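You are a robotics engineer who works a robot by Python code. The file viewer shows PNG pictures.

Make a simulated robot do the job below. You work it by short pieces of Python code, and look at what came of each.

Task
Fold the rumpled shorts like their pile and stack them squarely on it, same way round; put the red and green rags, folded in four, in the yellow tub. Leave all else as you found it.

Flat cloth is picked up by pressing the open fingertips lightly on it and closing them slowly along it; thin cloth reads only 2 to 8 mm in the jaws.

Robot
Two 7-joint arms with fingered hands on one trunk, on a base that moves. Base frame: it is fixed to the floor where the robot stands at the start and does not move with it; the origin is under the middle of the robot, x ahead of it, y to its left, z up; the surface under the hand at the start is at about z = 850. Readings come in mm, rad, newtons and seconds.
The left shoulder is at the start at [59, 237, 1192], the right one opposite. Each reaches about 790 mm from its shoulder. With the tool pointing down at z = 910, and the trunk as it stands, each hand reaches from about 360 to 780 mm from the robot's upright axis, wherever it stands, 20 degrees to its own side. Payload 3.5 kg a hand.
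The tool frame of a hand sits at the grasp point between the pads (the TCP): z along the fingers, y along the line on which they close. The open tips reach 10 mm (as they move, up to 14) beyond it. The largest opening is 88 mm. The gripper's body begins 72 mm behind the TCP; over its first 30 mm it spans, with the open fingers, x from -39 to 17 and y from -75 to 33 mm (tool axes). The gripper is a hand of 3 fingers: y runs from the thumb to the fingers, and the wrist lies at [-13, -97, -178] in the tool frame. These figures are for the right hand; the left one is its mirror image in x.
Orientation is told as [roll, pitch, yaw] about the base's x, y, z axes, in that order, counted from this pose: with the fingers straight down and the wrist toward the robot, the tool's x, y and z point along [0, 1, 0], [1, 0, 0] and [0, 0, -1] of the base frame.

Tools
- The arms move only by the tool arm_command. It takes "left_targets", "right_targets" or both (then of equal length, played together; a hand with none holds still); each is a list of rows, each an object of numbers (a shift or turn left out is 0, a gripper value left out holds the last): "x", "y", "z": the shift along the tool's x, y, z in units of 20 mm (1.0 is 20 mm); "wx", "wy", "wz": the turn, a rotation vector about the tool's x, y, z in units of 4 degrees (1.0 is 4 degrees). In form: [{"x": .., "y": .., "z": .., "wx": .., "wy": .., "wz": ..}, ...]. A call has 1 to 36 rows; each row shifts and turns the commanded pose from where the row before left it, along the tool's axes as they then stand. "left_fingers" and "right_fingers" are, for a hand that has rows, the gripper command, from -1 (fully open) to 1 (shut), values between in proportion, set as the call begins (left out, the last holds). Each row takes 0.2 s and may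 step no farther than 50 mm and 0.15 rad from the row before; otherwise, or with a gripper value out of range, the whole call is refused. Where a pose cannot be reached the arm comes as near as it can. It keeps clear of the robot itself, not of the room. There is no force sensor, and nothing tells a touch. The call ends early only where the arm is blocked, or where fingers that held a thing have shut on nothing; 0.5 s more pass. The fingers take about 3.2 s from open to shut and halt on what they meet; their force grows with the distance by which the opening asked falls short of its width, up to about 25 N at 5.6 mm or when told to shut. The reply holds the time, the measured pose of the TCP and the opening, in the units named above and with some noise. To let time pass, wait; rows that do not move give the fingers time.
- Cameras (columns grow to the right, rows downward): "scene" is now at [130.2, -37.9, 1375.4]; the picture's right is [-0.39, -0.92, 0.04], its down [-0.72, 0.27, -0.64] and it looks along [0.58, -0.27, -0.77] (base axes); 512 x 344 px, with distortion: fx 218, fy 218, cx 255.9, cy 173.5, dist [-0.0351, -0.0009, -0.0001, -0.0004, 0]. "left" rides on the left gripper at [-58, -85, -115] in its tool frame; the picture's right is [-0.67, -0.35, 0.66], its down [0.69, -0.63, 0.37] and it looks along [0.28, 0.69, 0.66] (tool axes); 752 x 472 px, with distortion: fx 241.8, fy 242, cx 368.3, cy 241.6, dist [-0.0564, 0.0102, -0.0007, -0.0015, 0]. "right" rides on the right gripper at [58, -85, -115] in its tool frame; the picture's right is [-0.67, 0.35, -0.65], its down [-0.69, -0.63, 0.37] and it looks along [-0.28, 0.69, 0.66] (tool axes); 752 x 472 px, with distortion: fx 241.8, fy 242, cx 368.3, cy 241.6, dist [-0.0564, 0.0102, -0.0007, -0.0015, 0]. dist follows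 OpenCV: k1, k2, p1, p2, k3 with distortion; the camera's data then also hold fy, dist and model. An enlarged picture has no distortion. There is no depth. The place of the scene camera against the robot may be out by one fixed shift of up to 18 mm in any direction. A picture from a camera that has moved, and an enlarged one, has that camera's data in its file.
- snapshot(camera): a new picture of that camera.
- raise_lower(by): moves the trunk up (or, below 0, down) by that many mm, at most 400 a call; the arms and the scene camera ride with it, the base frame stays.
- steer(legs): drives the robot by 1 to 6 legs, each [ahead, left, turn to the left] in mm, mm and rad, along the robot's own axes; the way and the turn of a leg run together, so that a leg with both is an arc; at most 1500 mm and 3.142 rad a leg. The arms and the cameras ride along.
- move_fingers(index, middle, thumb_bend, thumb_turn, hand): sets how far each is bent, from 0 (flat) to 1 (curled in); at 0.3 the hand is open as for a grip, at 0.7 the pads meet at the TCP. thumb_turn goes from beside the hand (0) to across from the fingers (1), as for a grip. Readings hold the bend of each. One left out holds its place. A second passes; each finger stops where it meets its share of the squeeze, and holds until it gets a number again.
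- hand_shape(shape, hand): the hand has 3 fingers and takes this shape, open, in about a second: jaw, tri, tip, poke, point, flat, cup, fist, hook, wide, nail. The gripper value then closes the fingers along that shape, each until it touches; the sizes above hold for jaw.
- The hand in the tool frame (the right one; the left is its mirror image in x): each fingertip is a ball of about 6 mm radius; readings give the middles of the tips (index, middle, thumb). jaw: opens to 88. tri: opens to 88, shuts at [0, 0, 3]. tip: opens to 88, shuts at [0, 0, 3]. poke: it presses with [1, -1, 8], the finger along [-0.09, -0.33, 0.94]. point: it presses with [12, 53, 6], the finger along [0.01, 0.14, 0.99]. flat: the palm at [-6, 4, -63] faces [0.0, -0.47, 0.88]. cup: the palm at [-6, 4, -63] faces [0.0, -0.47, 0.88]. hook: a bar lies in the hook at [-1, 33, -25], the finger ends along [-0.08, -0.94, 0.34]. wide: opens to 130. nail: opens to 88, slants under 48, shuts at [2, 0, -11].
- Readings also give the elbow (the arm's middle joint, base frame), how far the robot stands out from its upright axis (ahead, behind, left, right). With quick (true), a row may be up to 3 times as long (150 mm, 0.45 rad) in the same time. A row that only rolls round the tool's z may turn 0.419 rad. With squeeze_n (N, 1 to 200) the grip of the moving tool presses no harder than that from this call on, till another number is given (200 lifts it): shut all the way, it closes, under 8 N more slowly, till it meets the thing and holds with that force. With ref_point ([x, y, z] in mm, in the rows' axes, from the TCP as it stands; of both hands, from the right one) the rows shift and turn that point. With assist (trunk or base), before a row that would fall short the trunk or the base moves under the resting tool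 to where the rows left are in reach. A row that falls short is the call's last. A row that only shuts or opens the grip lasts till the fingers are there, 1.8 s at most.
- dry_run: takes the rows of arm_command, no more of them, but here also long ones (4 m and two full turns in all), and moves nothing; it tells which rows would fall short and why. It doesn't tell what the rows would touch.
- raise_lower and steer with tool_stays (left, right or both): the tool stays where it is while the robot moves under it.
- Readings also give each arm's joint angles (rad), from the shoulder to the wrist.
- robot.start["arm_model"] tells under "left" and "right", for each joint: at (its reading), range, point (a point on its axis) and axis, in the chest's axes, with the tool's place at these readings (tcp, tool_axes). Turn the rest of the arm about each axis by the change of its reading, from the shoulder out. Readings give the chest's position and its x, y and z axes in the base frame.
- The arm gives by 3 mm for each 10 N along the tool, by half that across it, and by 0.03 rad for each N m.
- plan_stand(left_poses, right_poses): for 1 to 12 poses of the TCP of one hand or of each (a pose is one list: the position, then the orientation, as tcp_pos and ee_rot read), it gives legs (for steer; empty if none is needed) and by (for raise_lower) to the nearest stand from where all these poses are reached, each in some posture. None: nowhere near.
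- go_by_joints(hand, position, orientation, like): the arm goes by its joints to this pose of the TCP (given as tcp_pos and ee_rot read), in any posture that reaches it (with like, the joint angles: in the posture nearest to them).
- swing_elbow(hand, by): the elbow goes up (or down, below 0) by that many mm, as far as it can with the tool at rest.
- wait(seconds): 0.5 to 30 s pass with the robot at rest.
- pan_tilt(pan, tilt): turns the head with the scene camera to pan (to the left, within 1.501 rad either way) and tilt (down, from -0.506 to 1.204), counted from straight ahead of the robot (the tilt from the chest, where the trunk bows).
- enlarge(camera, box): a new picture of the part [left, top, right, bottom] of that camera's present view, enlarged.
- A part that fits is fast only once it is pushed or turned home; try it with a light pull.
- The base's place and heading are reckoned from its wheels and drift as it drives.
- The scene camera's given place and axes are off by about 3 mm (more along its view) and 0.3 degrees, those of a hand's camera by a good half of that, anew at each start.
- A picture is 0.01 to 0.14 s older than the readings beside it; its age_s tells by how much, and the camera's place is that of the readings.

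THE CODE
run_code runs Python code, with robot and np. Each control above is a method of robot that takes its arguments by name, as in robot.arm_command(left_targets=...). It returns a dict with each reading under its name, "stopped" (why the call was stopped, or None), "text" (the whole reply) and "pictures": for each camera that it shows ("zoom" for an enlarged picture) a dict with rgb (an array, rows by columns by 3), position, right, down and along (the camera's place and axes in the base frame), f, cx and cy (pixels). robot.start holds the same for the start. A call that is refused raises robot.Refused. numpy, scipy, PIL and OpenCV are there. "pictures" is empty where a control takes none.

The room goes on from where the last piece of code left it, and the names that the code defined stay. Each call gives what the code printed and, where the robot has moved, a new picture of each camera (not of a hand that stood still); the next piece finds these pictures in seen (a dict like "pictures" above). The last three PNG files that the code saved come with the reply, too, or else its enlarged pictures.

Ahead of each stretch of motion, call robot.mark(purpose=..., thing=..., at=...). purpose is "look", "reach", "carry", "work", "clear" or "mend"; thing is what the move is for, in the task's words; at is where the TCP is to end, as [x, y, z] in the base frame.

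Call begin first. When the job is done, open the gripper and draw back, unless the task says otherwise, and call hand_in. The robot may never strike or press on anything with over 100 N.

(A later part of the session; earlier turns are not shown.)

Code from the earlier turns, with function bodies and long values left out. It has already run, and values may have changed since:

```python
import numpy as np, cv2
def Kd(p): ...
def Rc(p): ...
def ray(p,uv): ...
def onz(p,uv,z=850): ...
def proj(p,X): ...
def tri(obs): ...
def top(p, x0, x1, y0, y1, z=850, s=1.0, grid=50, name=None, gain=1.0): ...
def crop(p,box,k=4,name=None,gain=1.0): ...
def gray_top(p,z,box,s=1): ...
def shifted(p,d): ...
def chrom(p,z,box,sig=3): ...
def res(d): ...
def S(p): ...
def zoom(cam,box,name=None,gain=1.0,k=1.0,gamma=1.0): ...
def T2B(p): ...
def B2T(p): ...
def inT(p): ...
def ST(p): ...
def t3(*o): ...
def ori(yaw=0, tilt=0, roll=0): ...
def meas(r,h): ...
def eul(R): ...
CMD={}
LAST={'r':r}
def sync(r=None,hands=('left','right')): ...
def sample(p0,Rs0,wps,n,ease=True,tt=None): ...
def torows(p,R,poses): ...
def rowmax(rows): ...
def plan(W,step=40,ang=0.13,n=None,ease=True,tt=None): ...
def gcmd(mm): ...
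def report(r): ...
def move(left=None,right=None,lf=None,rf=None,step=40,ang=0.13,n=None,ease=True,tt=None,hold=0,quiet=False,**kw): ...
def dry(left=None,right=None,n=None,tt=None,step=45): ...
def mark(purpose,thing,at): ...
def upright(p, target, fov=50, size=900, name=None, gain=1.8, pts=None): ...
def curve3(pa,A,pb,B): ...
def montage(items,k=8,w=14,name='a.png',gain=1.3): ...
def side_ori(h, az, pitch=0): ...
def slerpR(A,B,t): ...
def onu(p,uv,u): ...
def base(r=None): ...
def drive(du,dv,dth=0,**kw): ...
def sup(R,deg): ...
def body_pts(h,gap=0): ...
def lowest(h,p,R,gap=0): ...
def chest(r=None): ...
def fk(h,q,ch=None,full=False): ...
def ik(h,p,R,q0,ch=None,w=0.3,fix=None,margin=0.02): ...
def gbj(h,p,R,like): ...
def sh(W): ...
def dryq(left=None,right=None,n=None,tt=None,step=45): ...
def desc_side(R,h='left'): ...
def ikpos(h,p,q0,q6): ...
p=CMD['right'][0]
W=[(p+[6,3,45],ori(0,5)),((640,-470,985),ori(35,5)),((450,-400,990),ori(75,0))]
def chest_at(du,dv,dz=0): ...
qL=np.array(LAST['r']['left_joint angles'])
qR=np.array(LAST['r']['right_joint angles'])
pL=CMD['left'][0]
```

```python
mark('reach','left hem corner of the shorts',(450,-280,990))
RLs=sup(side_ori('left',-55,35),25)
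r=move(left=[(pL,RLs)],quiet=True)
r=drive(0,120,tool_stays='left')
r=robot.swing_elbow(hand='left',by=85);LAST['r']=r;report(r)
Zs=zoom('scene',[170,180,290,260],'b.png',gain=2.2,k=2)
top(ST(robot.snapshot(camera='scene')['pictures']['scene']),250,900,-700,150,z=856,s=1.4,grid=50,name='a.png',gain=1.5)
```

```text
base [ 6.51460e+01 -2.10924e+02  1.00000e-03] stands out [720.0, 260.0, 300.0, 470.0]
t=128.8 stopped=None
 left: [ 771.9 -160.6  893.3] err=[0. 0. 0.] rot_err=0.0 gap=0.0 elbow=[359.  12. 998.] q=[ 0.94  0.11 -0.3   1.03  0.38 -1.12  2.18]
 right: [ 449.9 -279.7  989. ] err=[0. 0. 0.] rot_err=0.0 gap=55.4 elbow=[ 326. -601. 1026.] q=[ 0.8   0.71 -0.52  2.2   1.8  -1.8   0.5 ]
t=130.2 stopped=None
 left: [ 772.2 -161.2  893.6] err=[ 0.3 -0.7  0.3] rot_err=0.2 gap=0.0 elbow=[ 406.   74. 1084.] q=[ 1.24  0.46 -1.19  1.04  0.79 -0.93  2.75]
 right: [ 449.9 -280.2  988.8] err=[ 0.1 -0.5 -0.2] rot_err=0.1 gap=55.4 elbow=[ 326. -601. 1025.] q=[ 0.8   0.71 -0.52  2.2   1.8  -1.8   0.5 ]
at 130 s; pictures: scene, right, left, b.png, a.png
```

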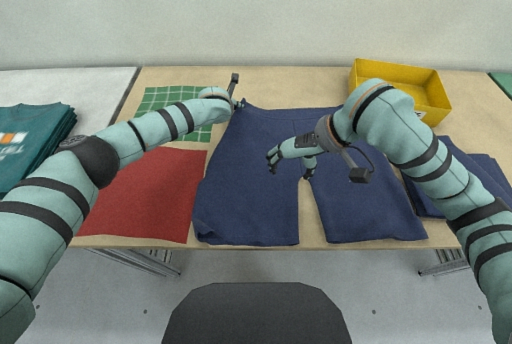

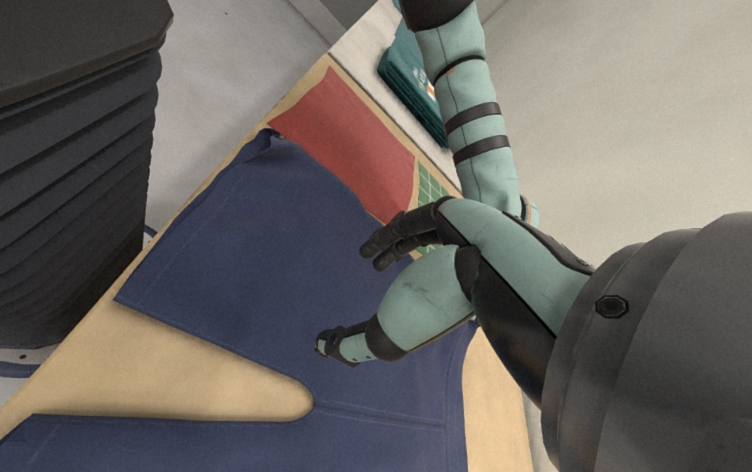

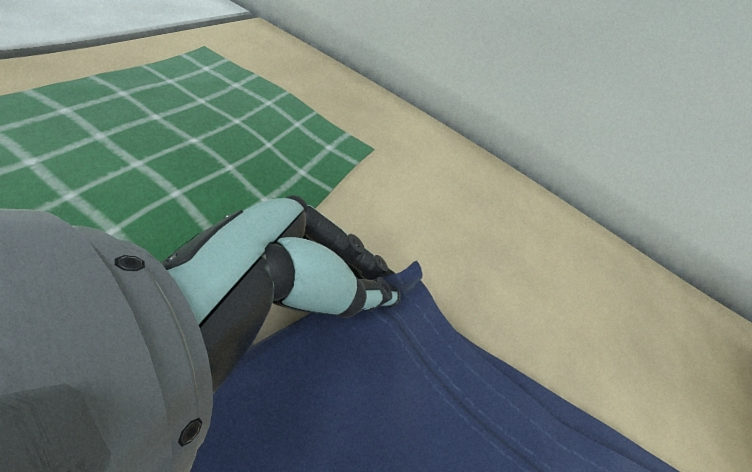

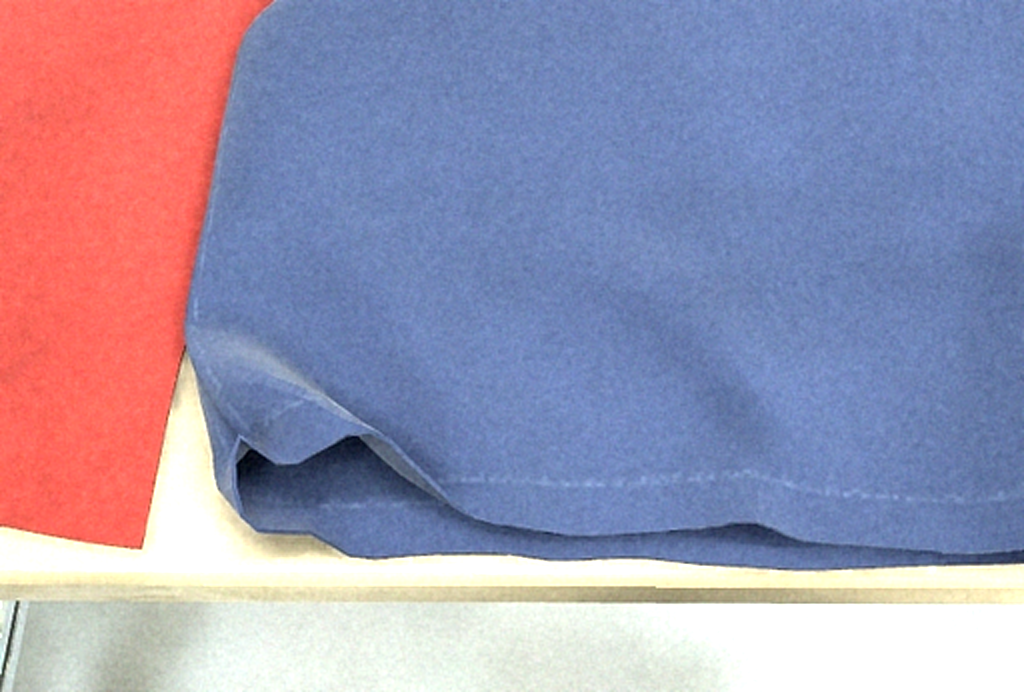

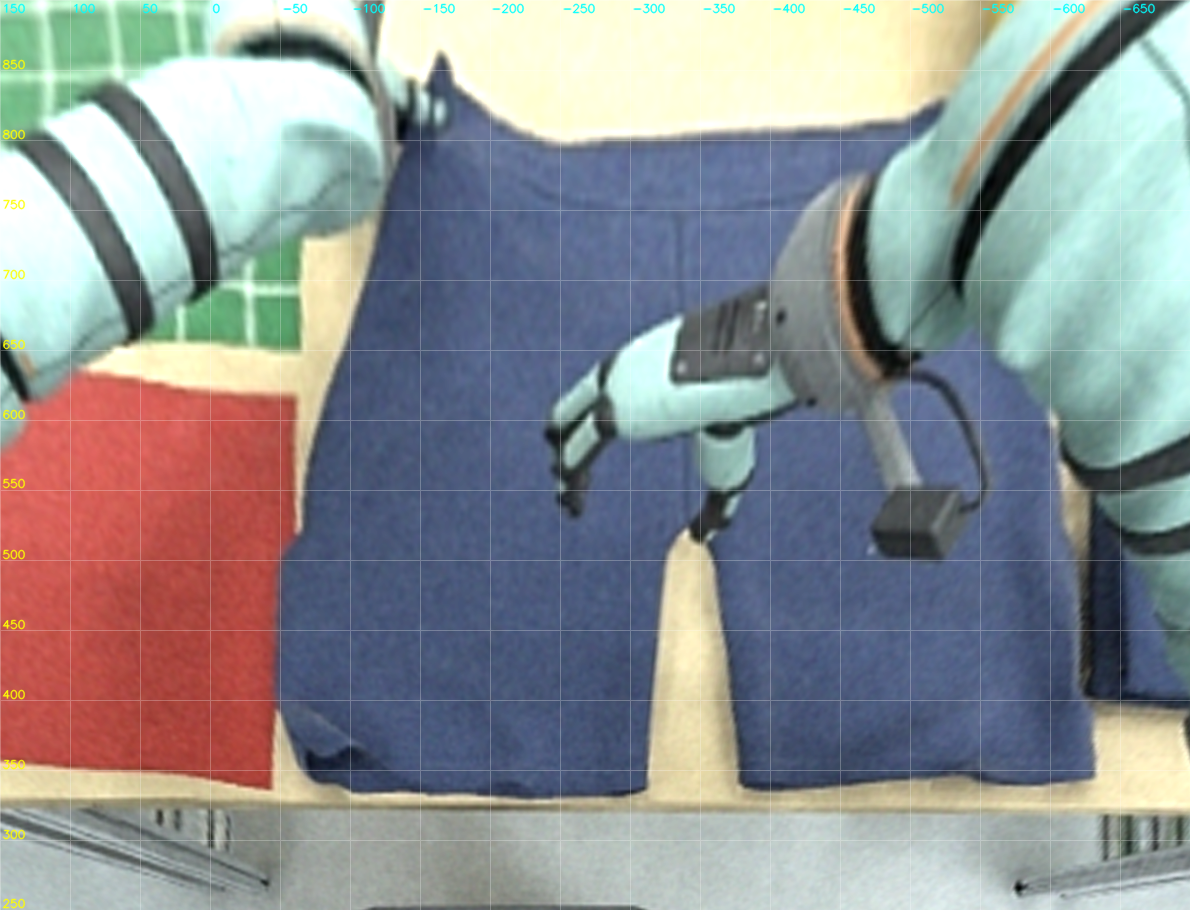

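```python
Zr=zoom('right',[215,95,335,195])
Q2=upright(inT(Zr),(365,-85,865),fov=20,size=1000,name='a.png',gain=2.4)
s1=ST(Zs)
for nm,px in [('seam end',(240,437)),('apex',(357,435)),('base left',(217,485)),('rag corner',(143,548)),('edge meets rag',(187,350)),('lower hem',(258,531))]:
    P=np.array([onz(s1,[np.array(px)/2],z)[0] for z in (853,865,880,895)]);print(nm,P.round().tolist(),proj(Q2,P).round().tolist())
```

```text
seam end [[367.0, -67.0, 853.0], [363.0, -71.0, 865.0], [359.0, -75.0, 880.0], [354.0, -79.0, 895.0]] [[519.0, 353.0], [490.0, 300.0], [450.0, 230.0], [408.0, 154.0]]
apex [[368.0, -101.0, 853.0], [364.0, -104.0, 865.0], [359.0, -107.0, 880.0], [354.0, -110.0, 895.0]] [[517.0, 535.0], [486.0, 480.0], [443.0, 405.0], [398.0, 325.0]]
base left [[353.0, -63.0, 853.0], [350.0, -66.0, 865.0], [345.0, -70.0, 880.0], [341.0, -75.0, 895.0]] [[417.0, 329.0], [387.0, 276.0], [347.0, 206.0], [304.0, 130.0]]
rag corner [[336.0, -45.0, 853.0], [333.0, -49.0, 865.0], [329.0, -53.0, 880.0], [325.0, -58.0, 895.0]] [[296.0, 240.0], [267.0, 189.0], [228.0, 121.0], [186.0, 47.0]]
edge meets rag [[393.0, -48.0, 853.0], [389.0, -52.0, 865.0], [383.0, -56.0, 880.0], [378.0, -61.0, 895.0]] [[713.0, 262.0], [685.0, 211.0], [649.0, 142.0], [609.0, 68.0]]
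lower hem [[340.0, -76.0, 853.0], [337.0, -79.0, 865.0], [333.0, -83.0, 880.0], [329.0, -87.0, 895.0]] [[312.0, 395.0], [281.0, 341.0], [240.0, 270.0], [195.0, 193.0]]
at 130 s; pictures: a.png
```

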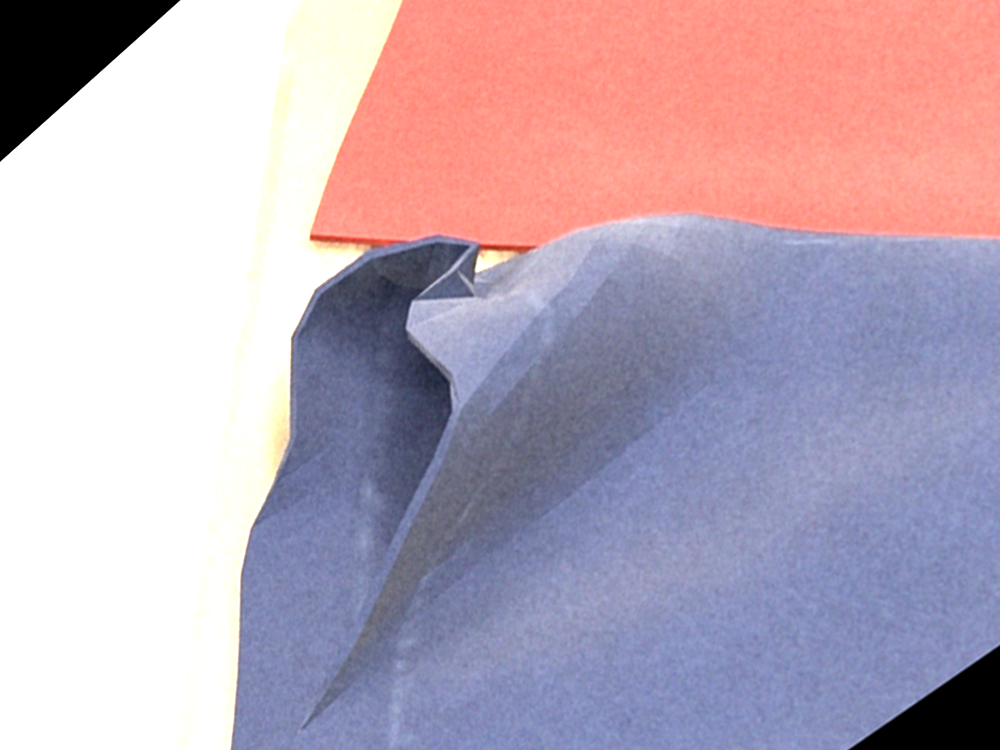

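```python
g=np.array([371,-80,864.5])
W=[((385,-130,940),ori(88)),(g+[0,0,38],ori(90)),(g,ori(90))]
print(dryq(right=W))
mark('reach','left hem corner of the shorts',g)
r=move(right=W,rf=58,n=12,tt=[5,8,12])
print(r['right_fingertips'])
Zr=zoom('right',[250,190,450,390])
Q2=upright(inT(Zr),g,fov=45,size=1000,name='a.png',gain=2.0)
Zs=zoom('scene',[170,200,250,255],'b.png',gain=2.0,k=2)
```

```text
every row is in reach
t=133.1 stopped=None
 left: [ 771.9 -160.7  893.7] err=[ 0.  -0.1  0.4] rot_err=0.1 gap=0.0 elbow=[ 406.   73. 1085.] q=[ 1.23  0.46 -1.18  1.04  0.8  -0.93  2.74]
 right: [371.1 -79.4 864.1] err=[ 0.1  0.6 -0.4] rot_err=0.2 gap=57.9 elbow=[ 335. -451.  972.] q=[ 0.85  0.21 -1.05  1.85  1.28 -1.49  0.34]
[[5.2, 34.7, 2.7], [-8.9, 35.2, 3.4], [0.0, -36.5, 3.4]]
at 133 s; pictures: scene, right, a.png, b.png
```

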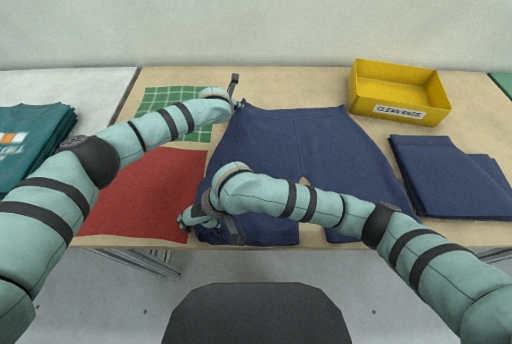

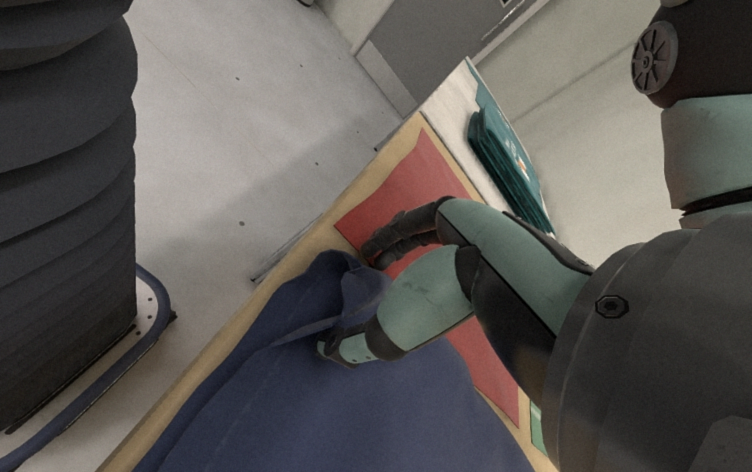

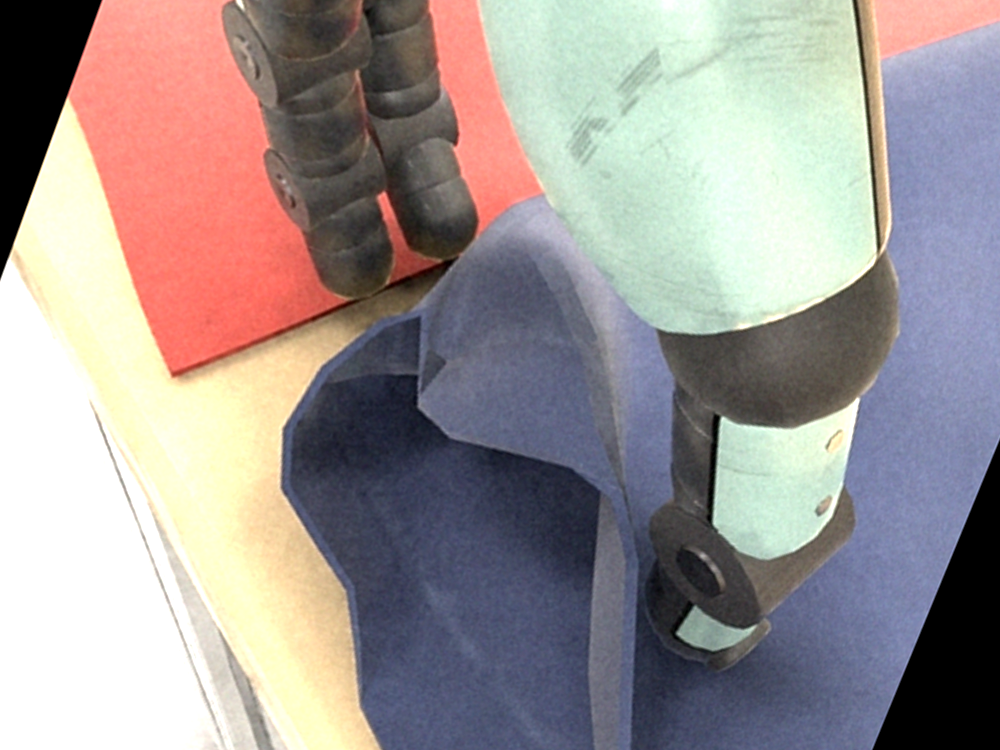

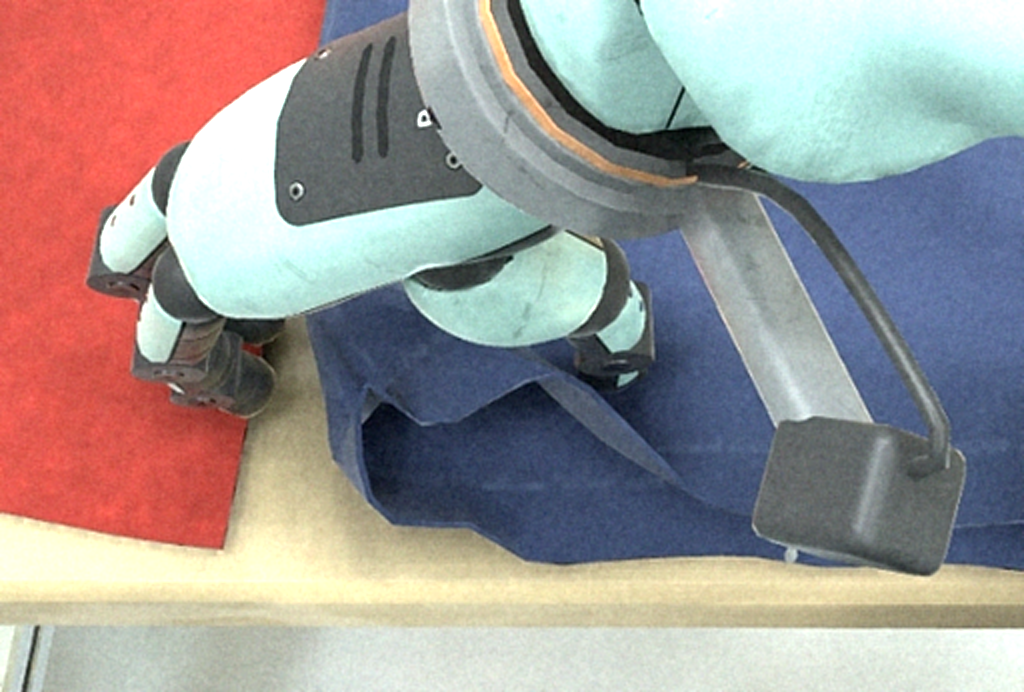

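```python
mark('reach','left hem corner of the shorts',g+[3,0,0])
r=move(right=[(g+[3,-1,-0.5],None)],rf=0,n=3,hold=9)
print(r['right_fingertips'])
mark('work','shorts',g+[3,-10,45])
r=move(right=[(g+[3,-10,45],None)],n=4)
print(r['right_fingertips'])
Zr=zoom('right',[250,190,450,390])
Q2=upright(inT(Zr),CMD['right'][0],fov=45,size=1000,name='a.png',gain=2.2)
```

```text
t=138.1 stopped=None
 left: [ 771.9 -160.6  893.7] err=[0.  0.  0.4] rot_err=0.1 gap=0.0 elbow=[ 406.   73. 1085.] q=[ 1.23  0.46 -1.18  1.04  0.8  -0.93  2.74]
 right: [373.6 -80.5 864.6] err=[-0.4  0.5  0.6] rot_err=0.2 gap=0.0 elbow=[ 336. -451.  973.] q=[ 0.86  0.21 -1.04  1.84  1.29 -1.49  0.34]
[[4.7, 0.0, 2.9], [-9.1, 1.3, 5.0], [0.1, -10.1, 3.0]]
t=139.3 stopped=None
 left: [ 772.  -160.5  893.6] err=[0.1 0.  0.3] rot_err=0.1 gap=0.0 elbow=[ 406.   73. 1085.] q=[ 1.23  0.46 -1.18  1.04  0.8  -0.93  2.74]
 right: [373.8 -90.  909.6] err=[-0.2 -0.   0.1] rot_err=0.2 gap=0.0 elbow=[ 357. -458.  997.] q=[ 0.95  0.25 -1.01  1.94  1.4  -1.57  0.46]
[[4.7, 0.0, 2.9], [-9.1, 1.3, 5.0], [0.1, -10.1, 3.0]]
at 139 s; pictures: scene, right, a.png
```

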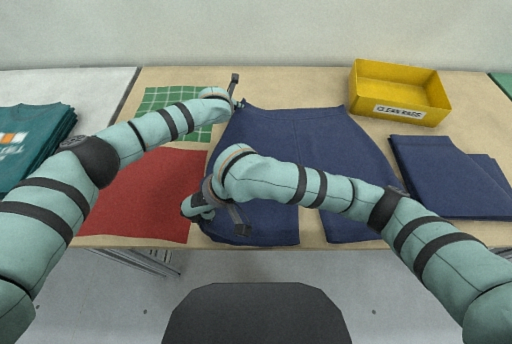

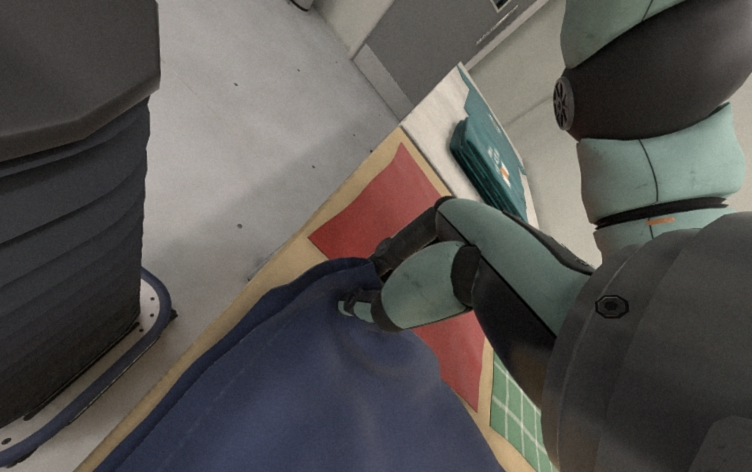

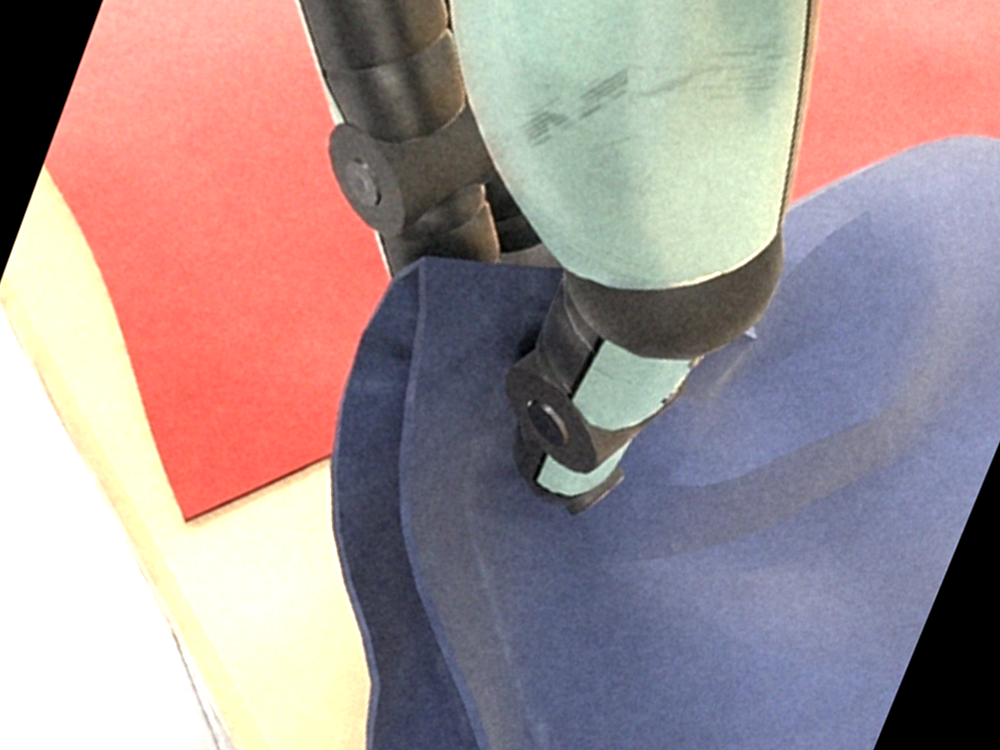

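```python
WL=[((772,-178,930),sup(side_ori('left',-48,38),18)),((772,-217,970),sup(side_ori('left',-35,42),8))]
WR=[((376,-135,1000),ori(90)),((378,-217,1062),ori(90))]
t=dryq(left=WL,right=WR,n=9,tt=[1,2]);print(t)
assert 'every row' in t
mark('work','shorts',(378,-447,1062))
r=move(left=WL,right=WR,n=9,tt=[1,2])
r=drive(0,-228)
```

```text
every row is in reach
t=141.6 stopped=None
 left: [ 771.8 -217.3  970.7] err=[-0.2 -0.3  0.7] rot_err=0.4 gap=0.0 elbow=[ 408.  -12. 1089.] q=[ 1.31  0.17 -0.91  0.96  0.6  -1.51  2.85]
 right: [ 377.6 -217.7 1062.7] err=[-0.4 -0.7  0.7] rot_err=0.2 gap=0.0 elbow=[ 389. -565. 1105.] q=[ 1.17  0.69 -0.68  2.29  2.01 -1.73  0.64]
base [ 6.51780e+01 -4.31366e+02 -5.00000e-03] stands out [720.0, 260.0, 300.0, 430.0]
t=143.9 stopped=None
 left: [ 771.2 -443.2  970.7] err=[0. 0. 0.] rot_err=0.0 gap=0.0 elbow=[ 409. -236. 1089.] q=[ 1.3   0.18 -0.91  0.96  0.6  -1.51  2.85]
 right: [ 377.3 -441.9 1062.5] err=[0. 0. 0.] rot_err=0.0 gap=0.0 elbow=[ 388. -790. 1105.] q=[ 1.17  0.69 -0.69  2.29  2.01 -1.73  0.64]
at 144 s; pictures: scene, right, left
```

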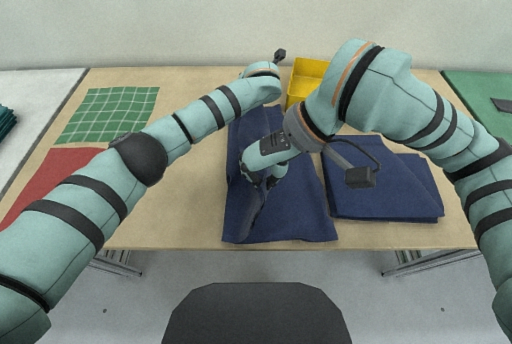

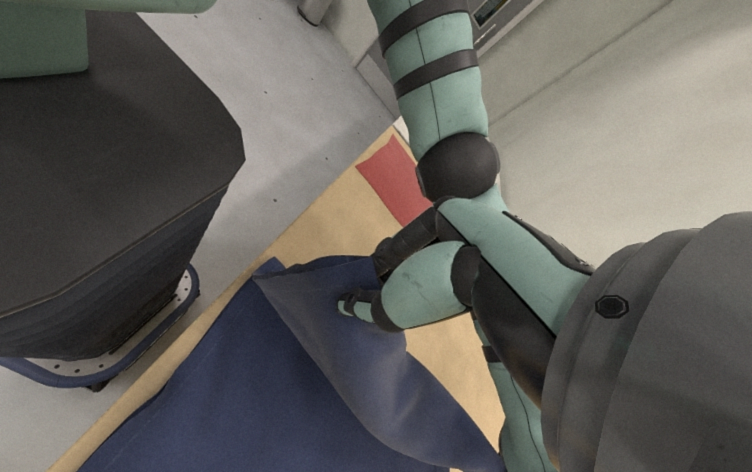

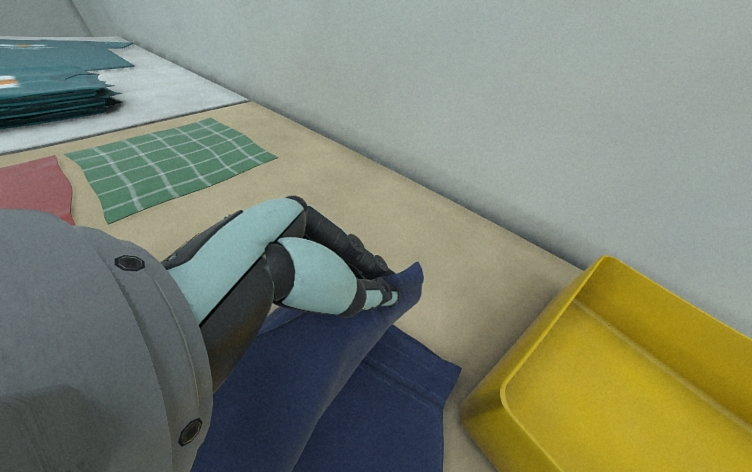

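```python
print('B',onz(inT(seen['left']),[(461,367),(443,410)],857),'HB',onz(ST(seen['scene']),[(337,239.5),(223,239)],855),'tub',onz(inT(seen['left']),[(461,415)],852),onz(inT(seen['left']),[(503,398)],933))
RLe=sup(side_ori('left',0,48),-8)
qL=np.array(LAST['r']['left_joint angles'])
for dv in (-150,-200):
    ch=chest_at(0,dv);a,e=ik('left',np.array([772,-500,888.]),RLe,qL,ch);print(dv,a.round(2),round(e,1),fk('left',a,ch,True)[2][3].round())
bp=body_pts('left',25)@RLe.T+[772,-500,888];print(bp[:,2].min(),bp[(bp[:,0]>745)&(bp[:,1]<-520)].round())
mark('work','shorts',CMD['right'][0])
r=drive(0,-195,tool_stays='both')
```

```text
B [[ 821.88233985 -523.17099979  857.        ]
 [ 777.84024949 -527.153033    857.        ]] HB [[ 343.68774255 -628.50797873  855.        ]
 [ 347.19437908 -354.87701593  855.        ]] tub [[ 786.80415384 -542.80008692  852.        ]] [[ 783.47719914 -540.41155668  933.        ]]
-150 [ 1.37 -0.13 -0.69  0.19  0.16 -1.44  2.98] 3.6 [ 386. -472. 1097.]
-200 [ 1.19  0.1  -0.76  0.64  0.3  -1.65  2.98] 0.0 [ 393. -446. 1055.]
869.7224648143499 [[ 752. -522.  870.]
 [ 784. -528.  899.]
 [ 752. -550.  930.]
 [ 749. -575. 1015.]]
base [ 6.37110e+01 -6.21742e+02 -6.00000e-03] stands out [720.0, 260.0, 440.0, 310.0]
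t=148.9 stopped=None
 left: [ 771.9 -439.2  970.9] err=[0. 0. 0.] rot_err=0.0 gap=0.0 elbow=[ 380. -267. 1071.] q=[ 1.06  0.66 -0.8   1.38  0.71 -1.41  2.66]
 right: [ 378.1 -437.1 1062. ] err=[0. 0. 0.] rot_err=0.0 gap=0.0 elbow=[ 414. -795. 1125.] q=[ 1.44  0.13 -0.9   1.77  1.72 -1.66  0.7 ]
at 149 s; pictures: scene, right
```

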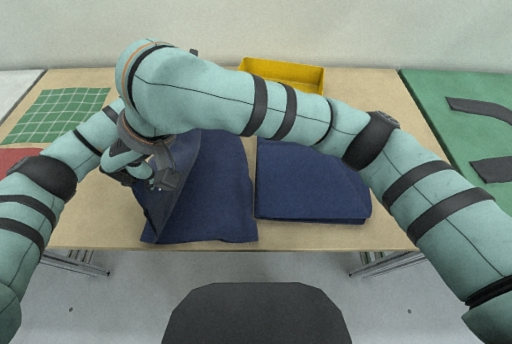

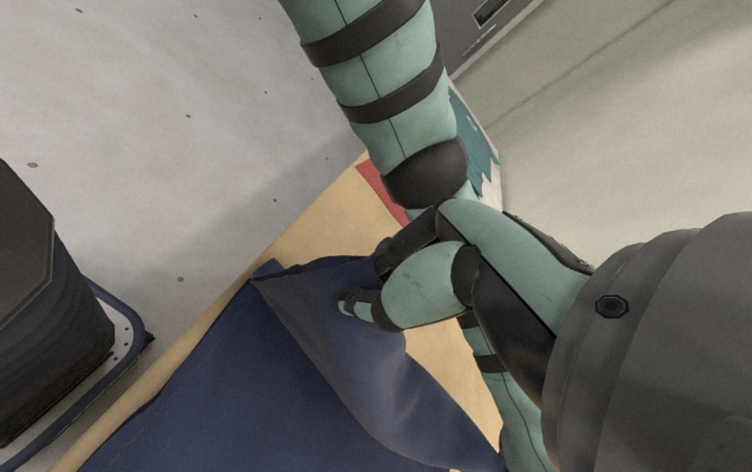

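```python
RLe=sup(side_ori('left',-8,48),-8)
WL=[((774,-462,952),sup(side_ori('left',-26,44),3)),((777,-485,922),sup(side_ori('left',-16,46),-3)),((780,-496,886),RLe)]
WR=[((374,-520,1015),ori(90,10)),((369,-578,940),ori(90,22)),((366,-598,877),ori(90,30))]
t=dryq(left=WL,right=WR,n=13,tt=[1.2,2.3,3.2]);print(t,lowest('right',*WR[-1],20))
assert 'every row' in t
mark('work','shorts',WR[-1][0])
r=move(left=WL,right=WR,n=13,tt=[1.2,2.3,3.2])
Zr=zoom('right',[230,190,450,400])
Q2=upright(inT(Zr),CMD['right'][0],fov=50,size=1000,name='a.png',gain=2.0)
Zl=zoom('left',[300,200,520,420])
Q1=upright(inT(Zl),CMD['left'][0],fov=50,size=1000,name='b.png',gain=2.2)
```

```text
every row is in reach 865.5
t=152.2 stopped=None
 left: [ 779.7 -496.9  886.7] err=[-0.3 -0.9  0.7] rot_err=0.2 gap=0.0 elbow=[ 390. -412. 1042.] q=[ 1.13  0.17 -0.76  0.79  0.28 -1.57  2.85]
 right: [ 366.  -599.4  876.8] err=[ 0.  -1.4 -0.2] rot_err=0.3 gap=0.0 elbow=[  217. -1007.   937.] q=[ 0.39  0.6  -0.76  2.11  1.57 -0.97 -0.47]
at 153 s; pictures: scene, right, left, a.png, b.png
```

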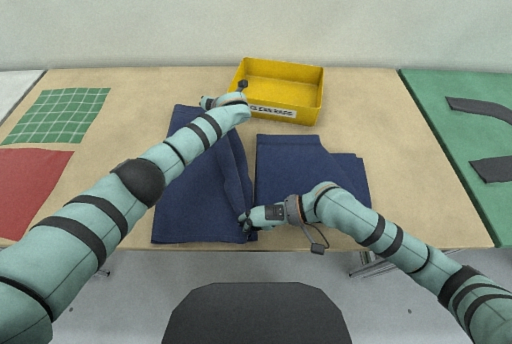

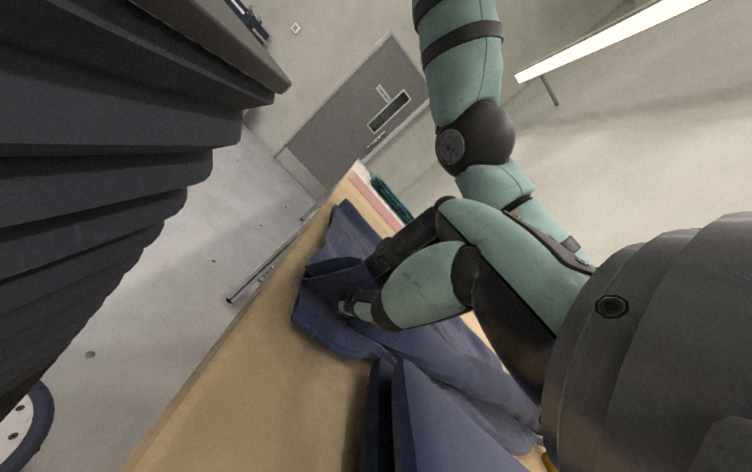

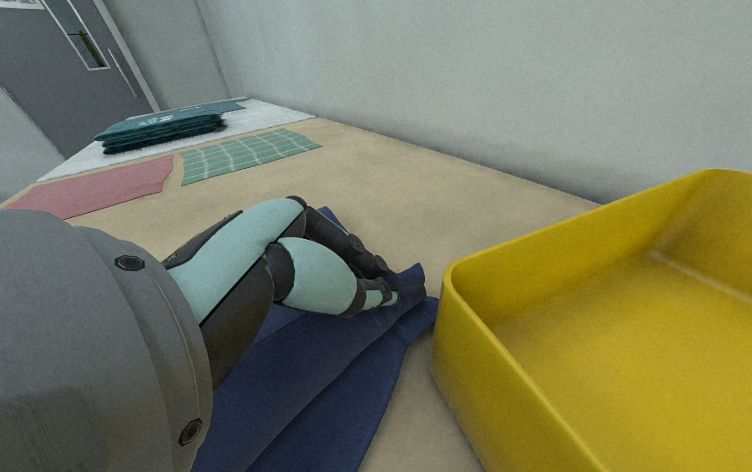

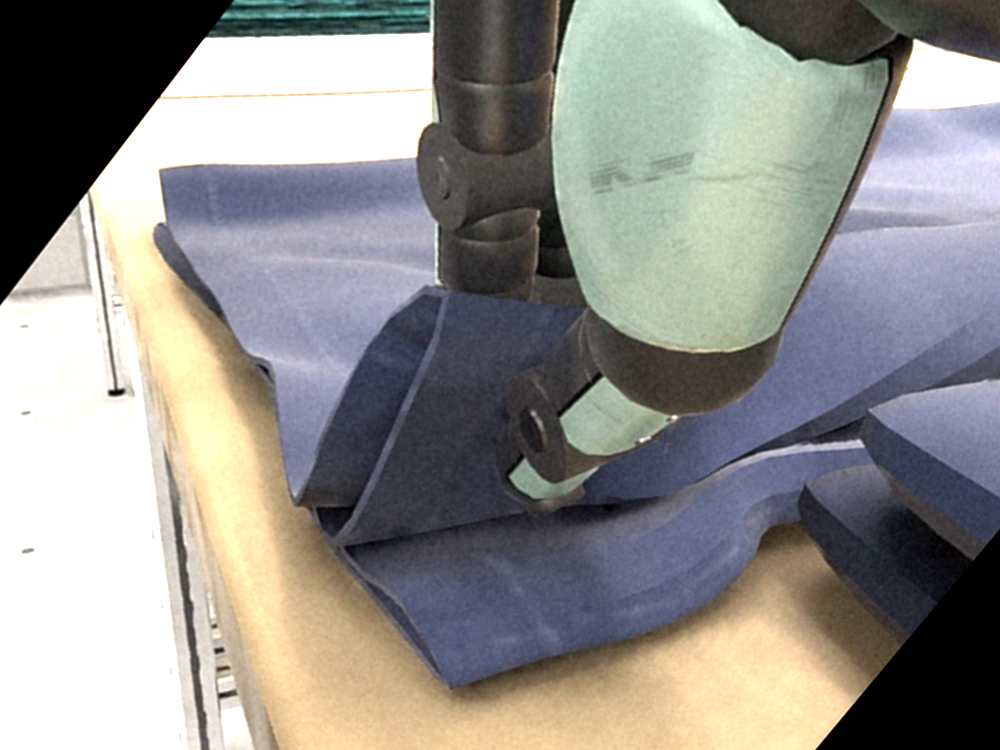

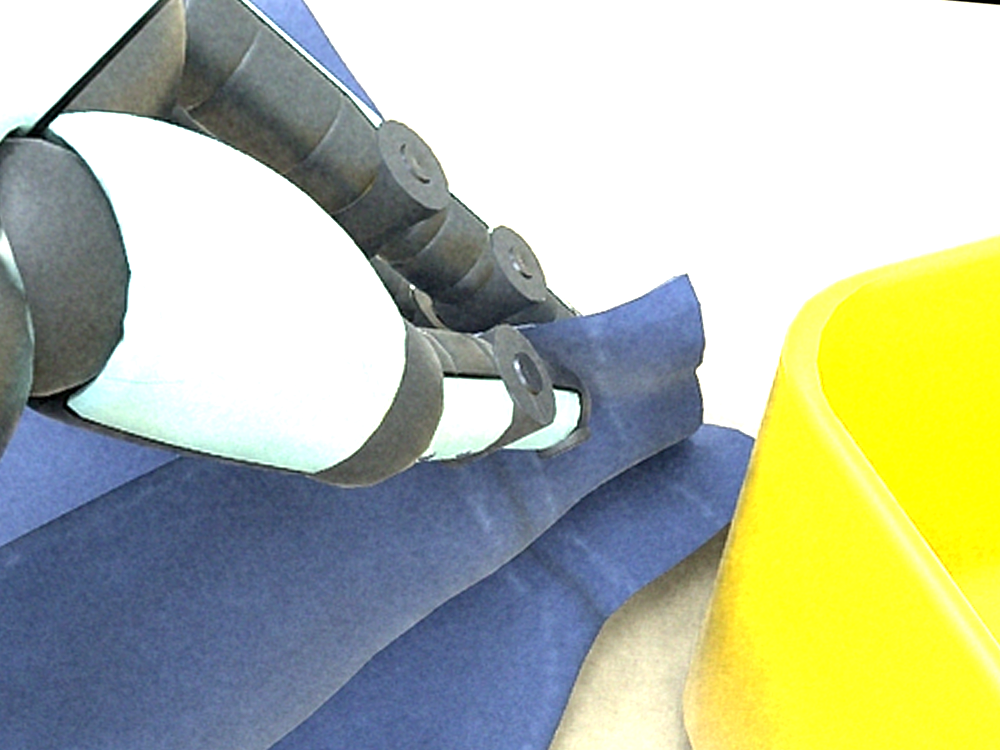

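```python
Zs=zoom('scene',[140,90,290,255],'a.png',gain=2.0,k=2)
top(ST(Zs),300,860,-700,-280,z=858,s=1.6,grid=50,name='b.png',gain=1.8)
```

```text
at 153 s; pictures: a.png, b.png
```

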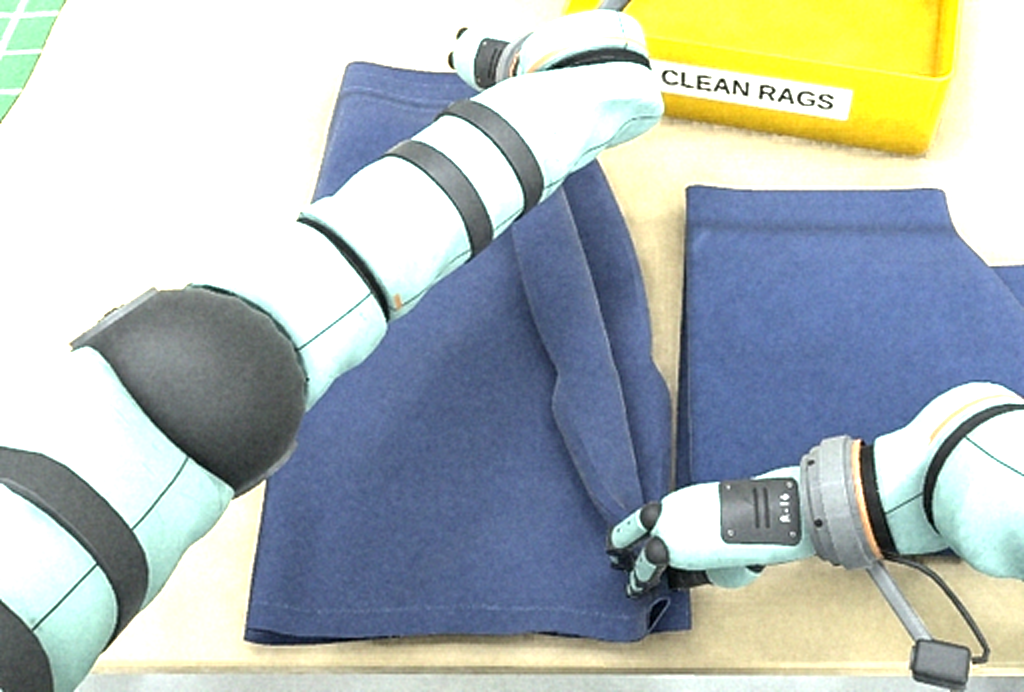

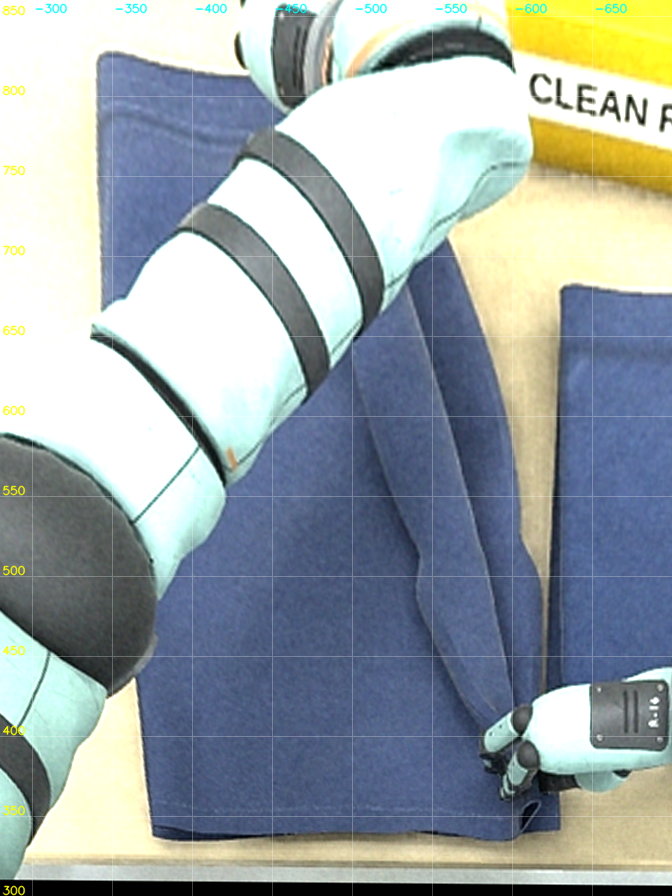

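```python
pL,RL_=CMD['left'];pR,RR_=CMD['right']
mark('clear','shorts',pR+[0,-40,70])
r=move(left=[(pL+[0,0,-2],None)],right=[(pR+[0,-3,0],None)],lf=22,rf=20,n=1,hold=3,quiet=True)
WL=[(pL+[-8,-4,45],RL_),((690,-420,985),side_ori('left',-25,55)),((600,-300,1010),sup(side_ori('left',-40,60),-25))]
WR=[(pR+[0,-32,26],RR_),((400,-690,965),ori(65,22)),((470,-740,1010),ori(30,12))]
t=dryq(left=WL,right=WR,n=14,tt=[4,9,14]);print(t)
assert 'every row' in t
r=move(left=WL,right=WR,n=14,tt=[4,9,14])
Zs=zoom('scene',[140,90,290,255],'a.png',gain=2.0,k=2)
```

```text
every row is in reach
t=158.7 stopped=None
 left: [ 600.  -298.9 1010. ] err=[0.  1.1 0. ] rot_err=0.2 gap=23.3 elbow=[ 213. -122. 1061.] q=[ 0.39  1.12 -0.17  2.09  0.99 -1.35  1.72]
 right: [ 469.2 -741.3 1009.3] err=[-0.8 -1.3 -0.7] rot_err=0.2 gap=20.9 elbow=[ 260. -961.  936.] q=[ 0.5   0.41 -0.22  2.47  1.32 -2.2   1.09]
at 159 s; pictures: scene, right, left, a.png
```

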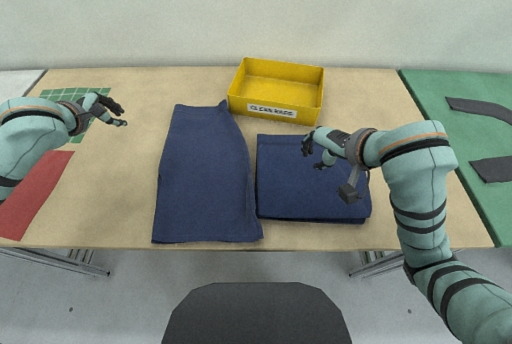

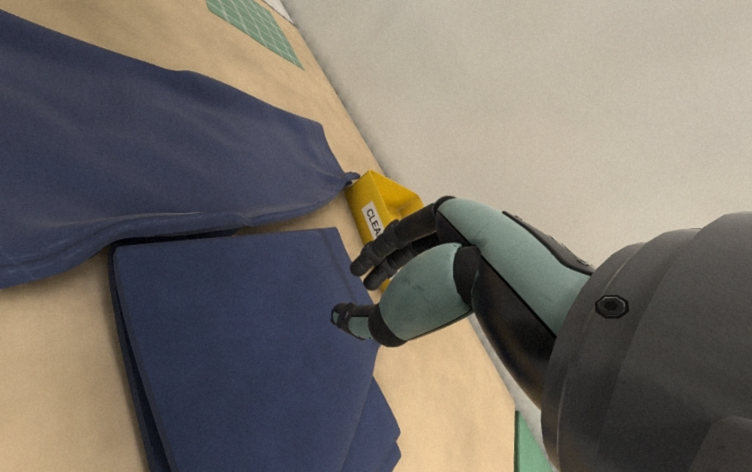

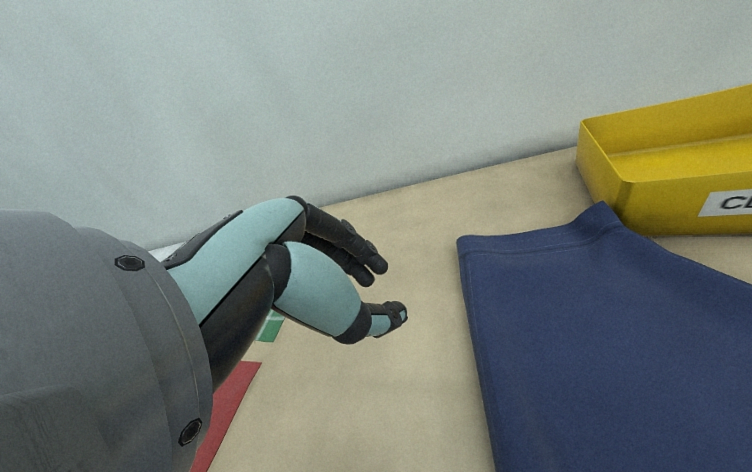

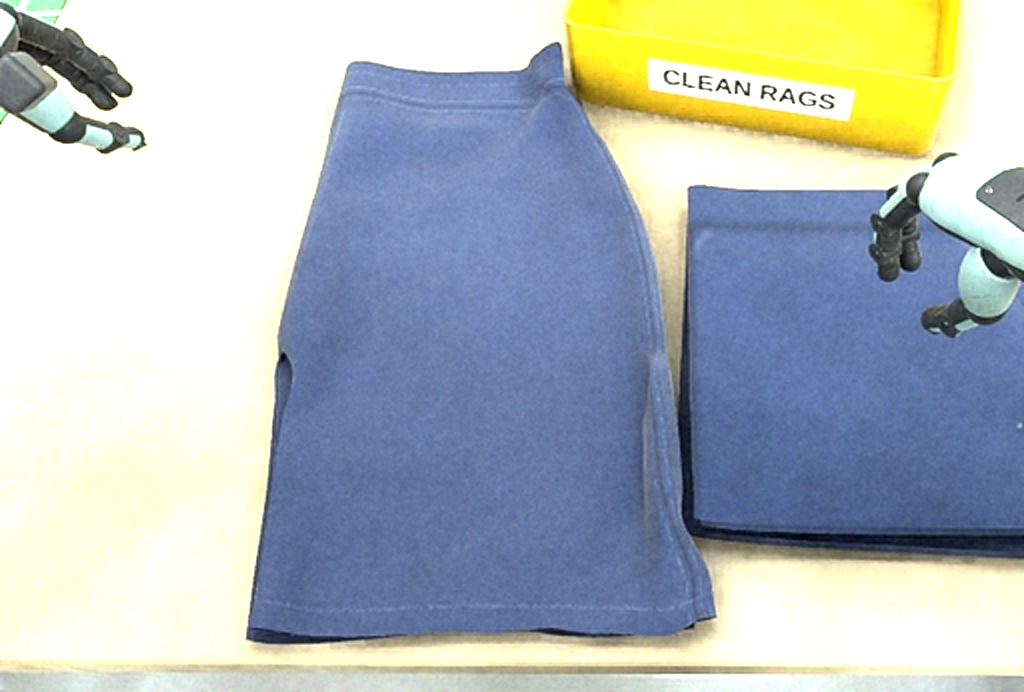

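```python
P5=dict(seen)
Zs=zoom('scene',[140,85,380,255])
top(ST(Zs),300,860,-980,-280,z=862,s=1.7,grid=50,name='a.png',gain=1.8)
Zr=zoom('right',[0,140,380,300])
Q2=upright(inT(Zr),(560,-590,865),fov=85,size=1300,name='b.png',gain=2.0)
Zl=zoom('left',[440,170,680,330],'c.png',gain=2.2,k=1.4)
```

```text
at 159 s; pictures: a.png, b.png, c.png
```

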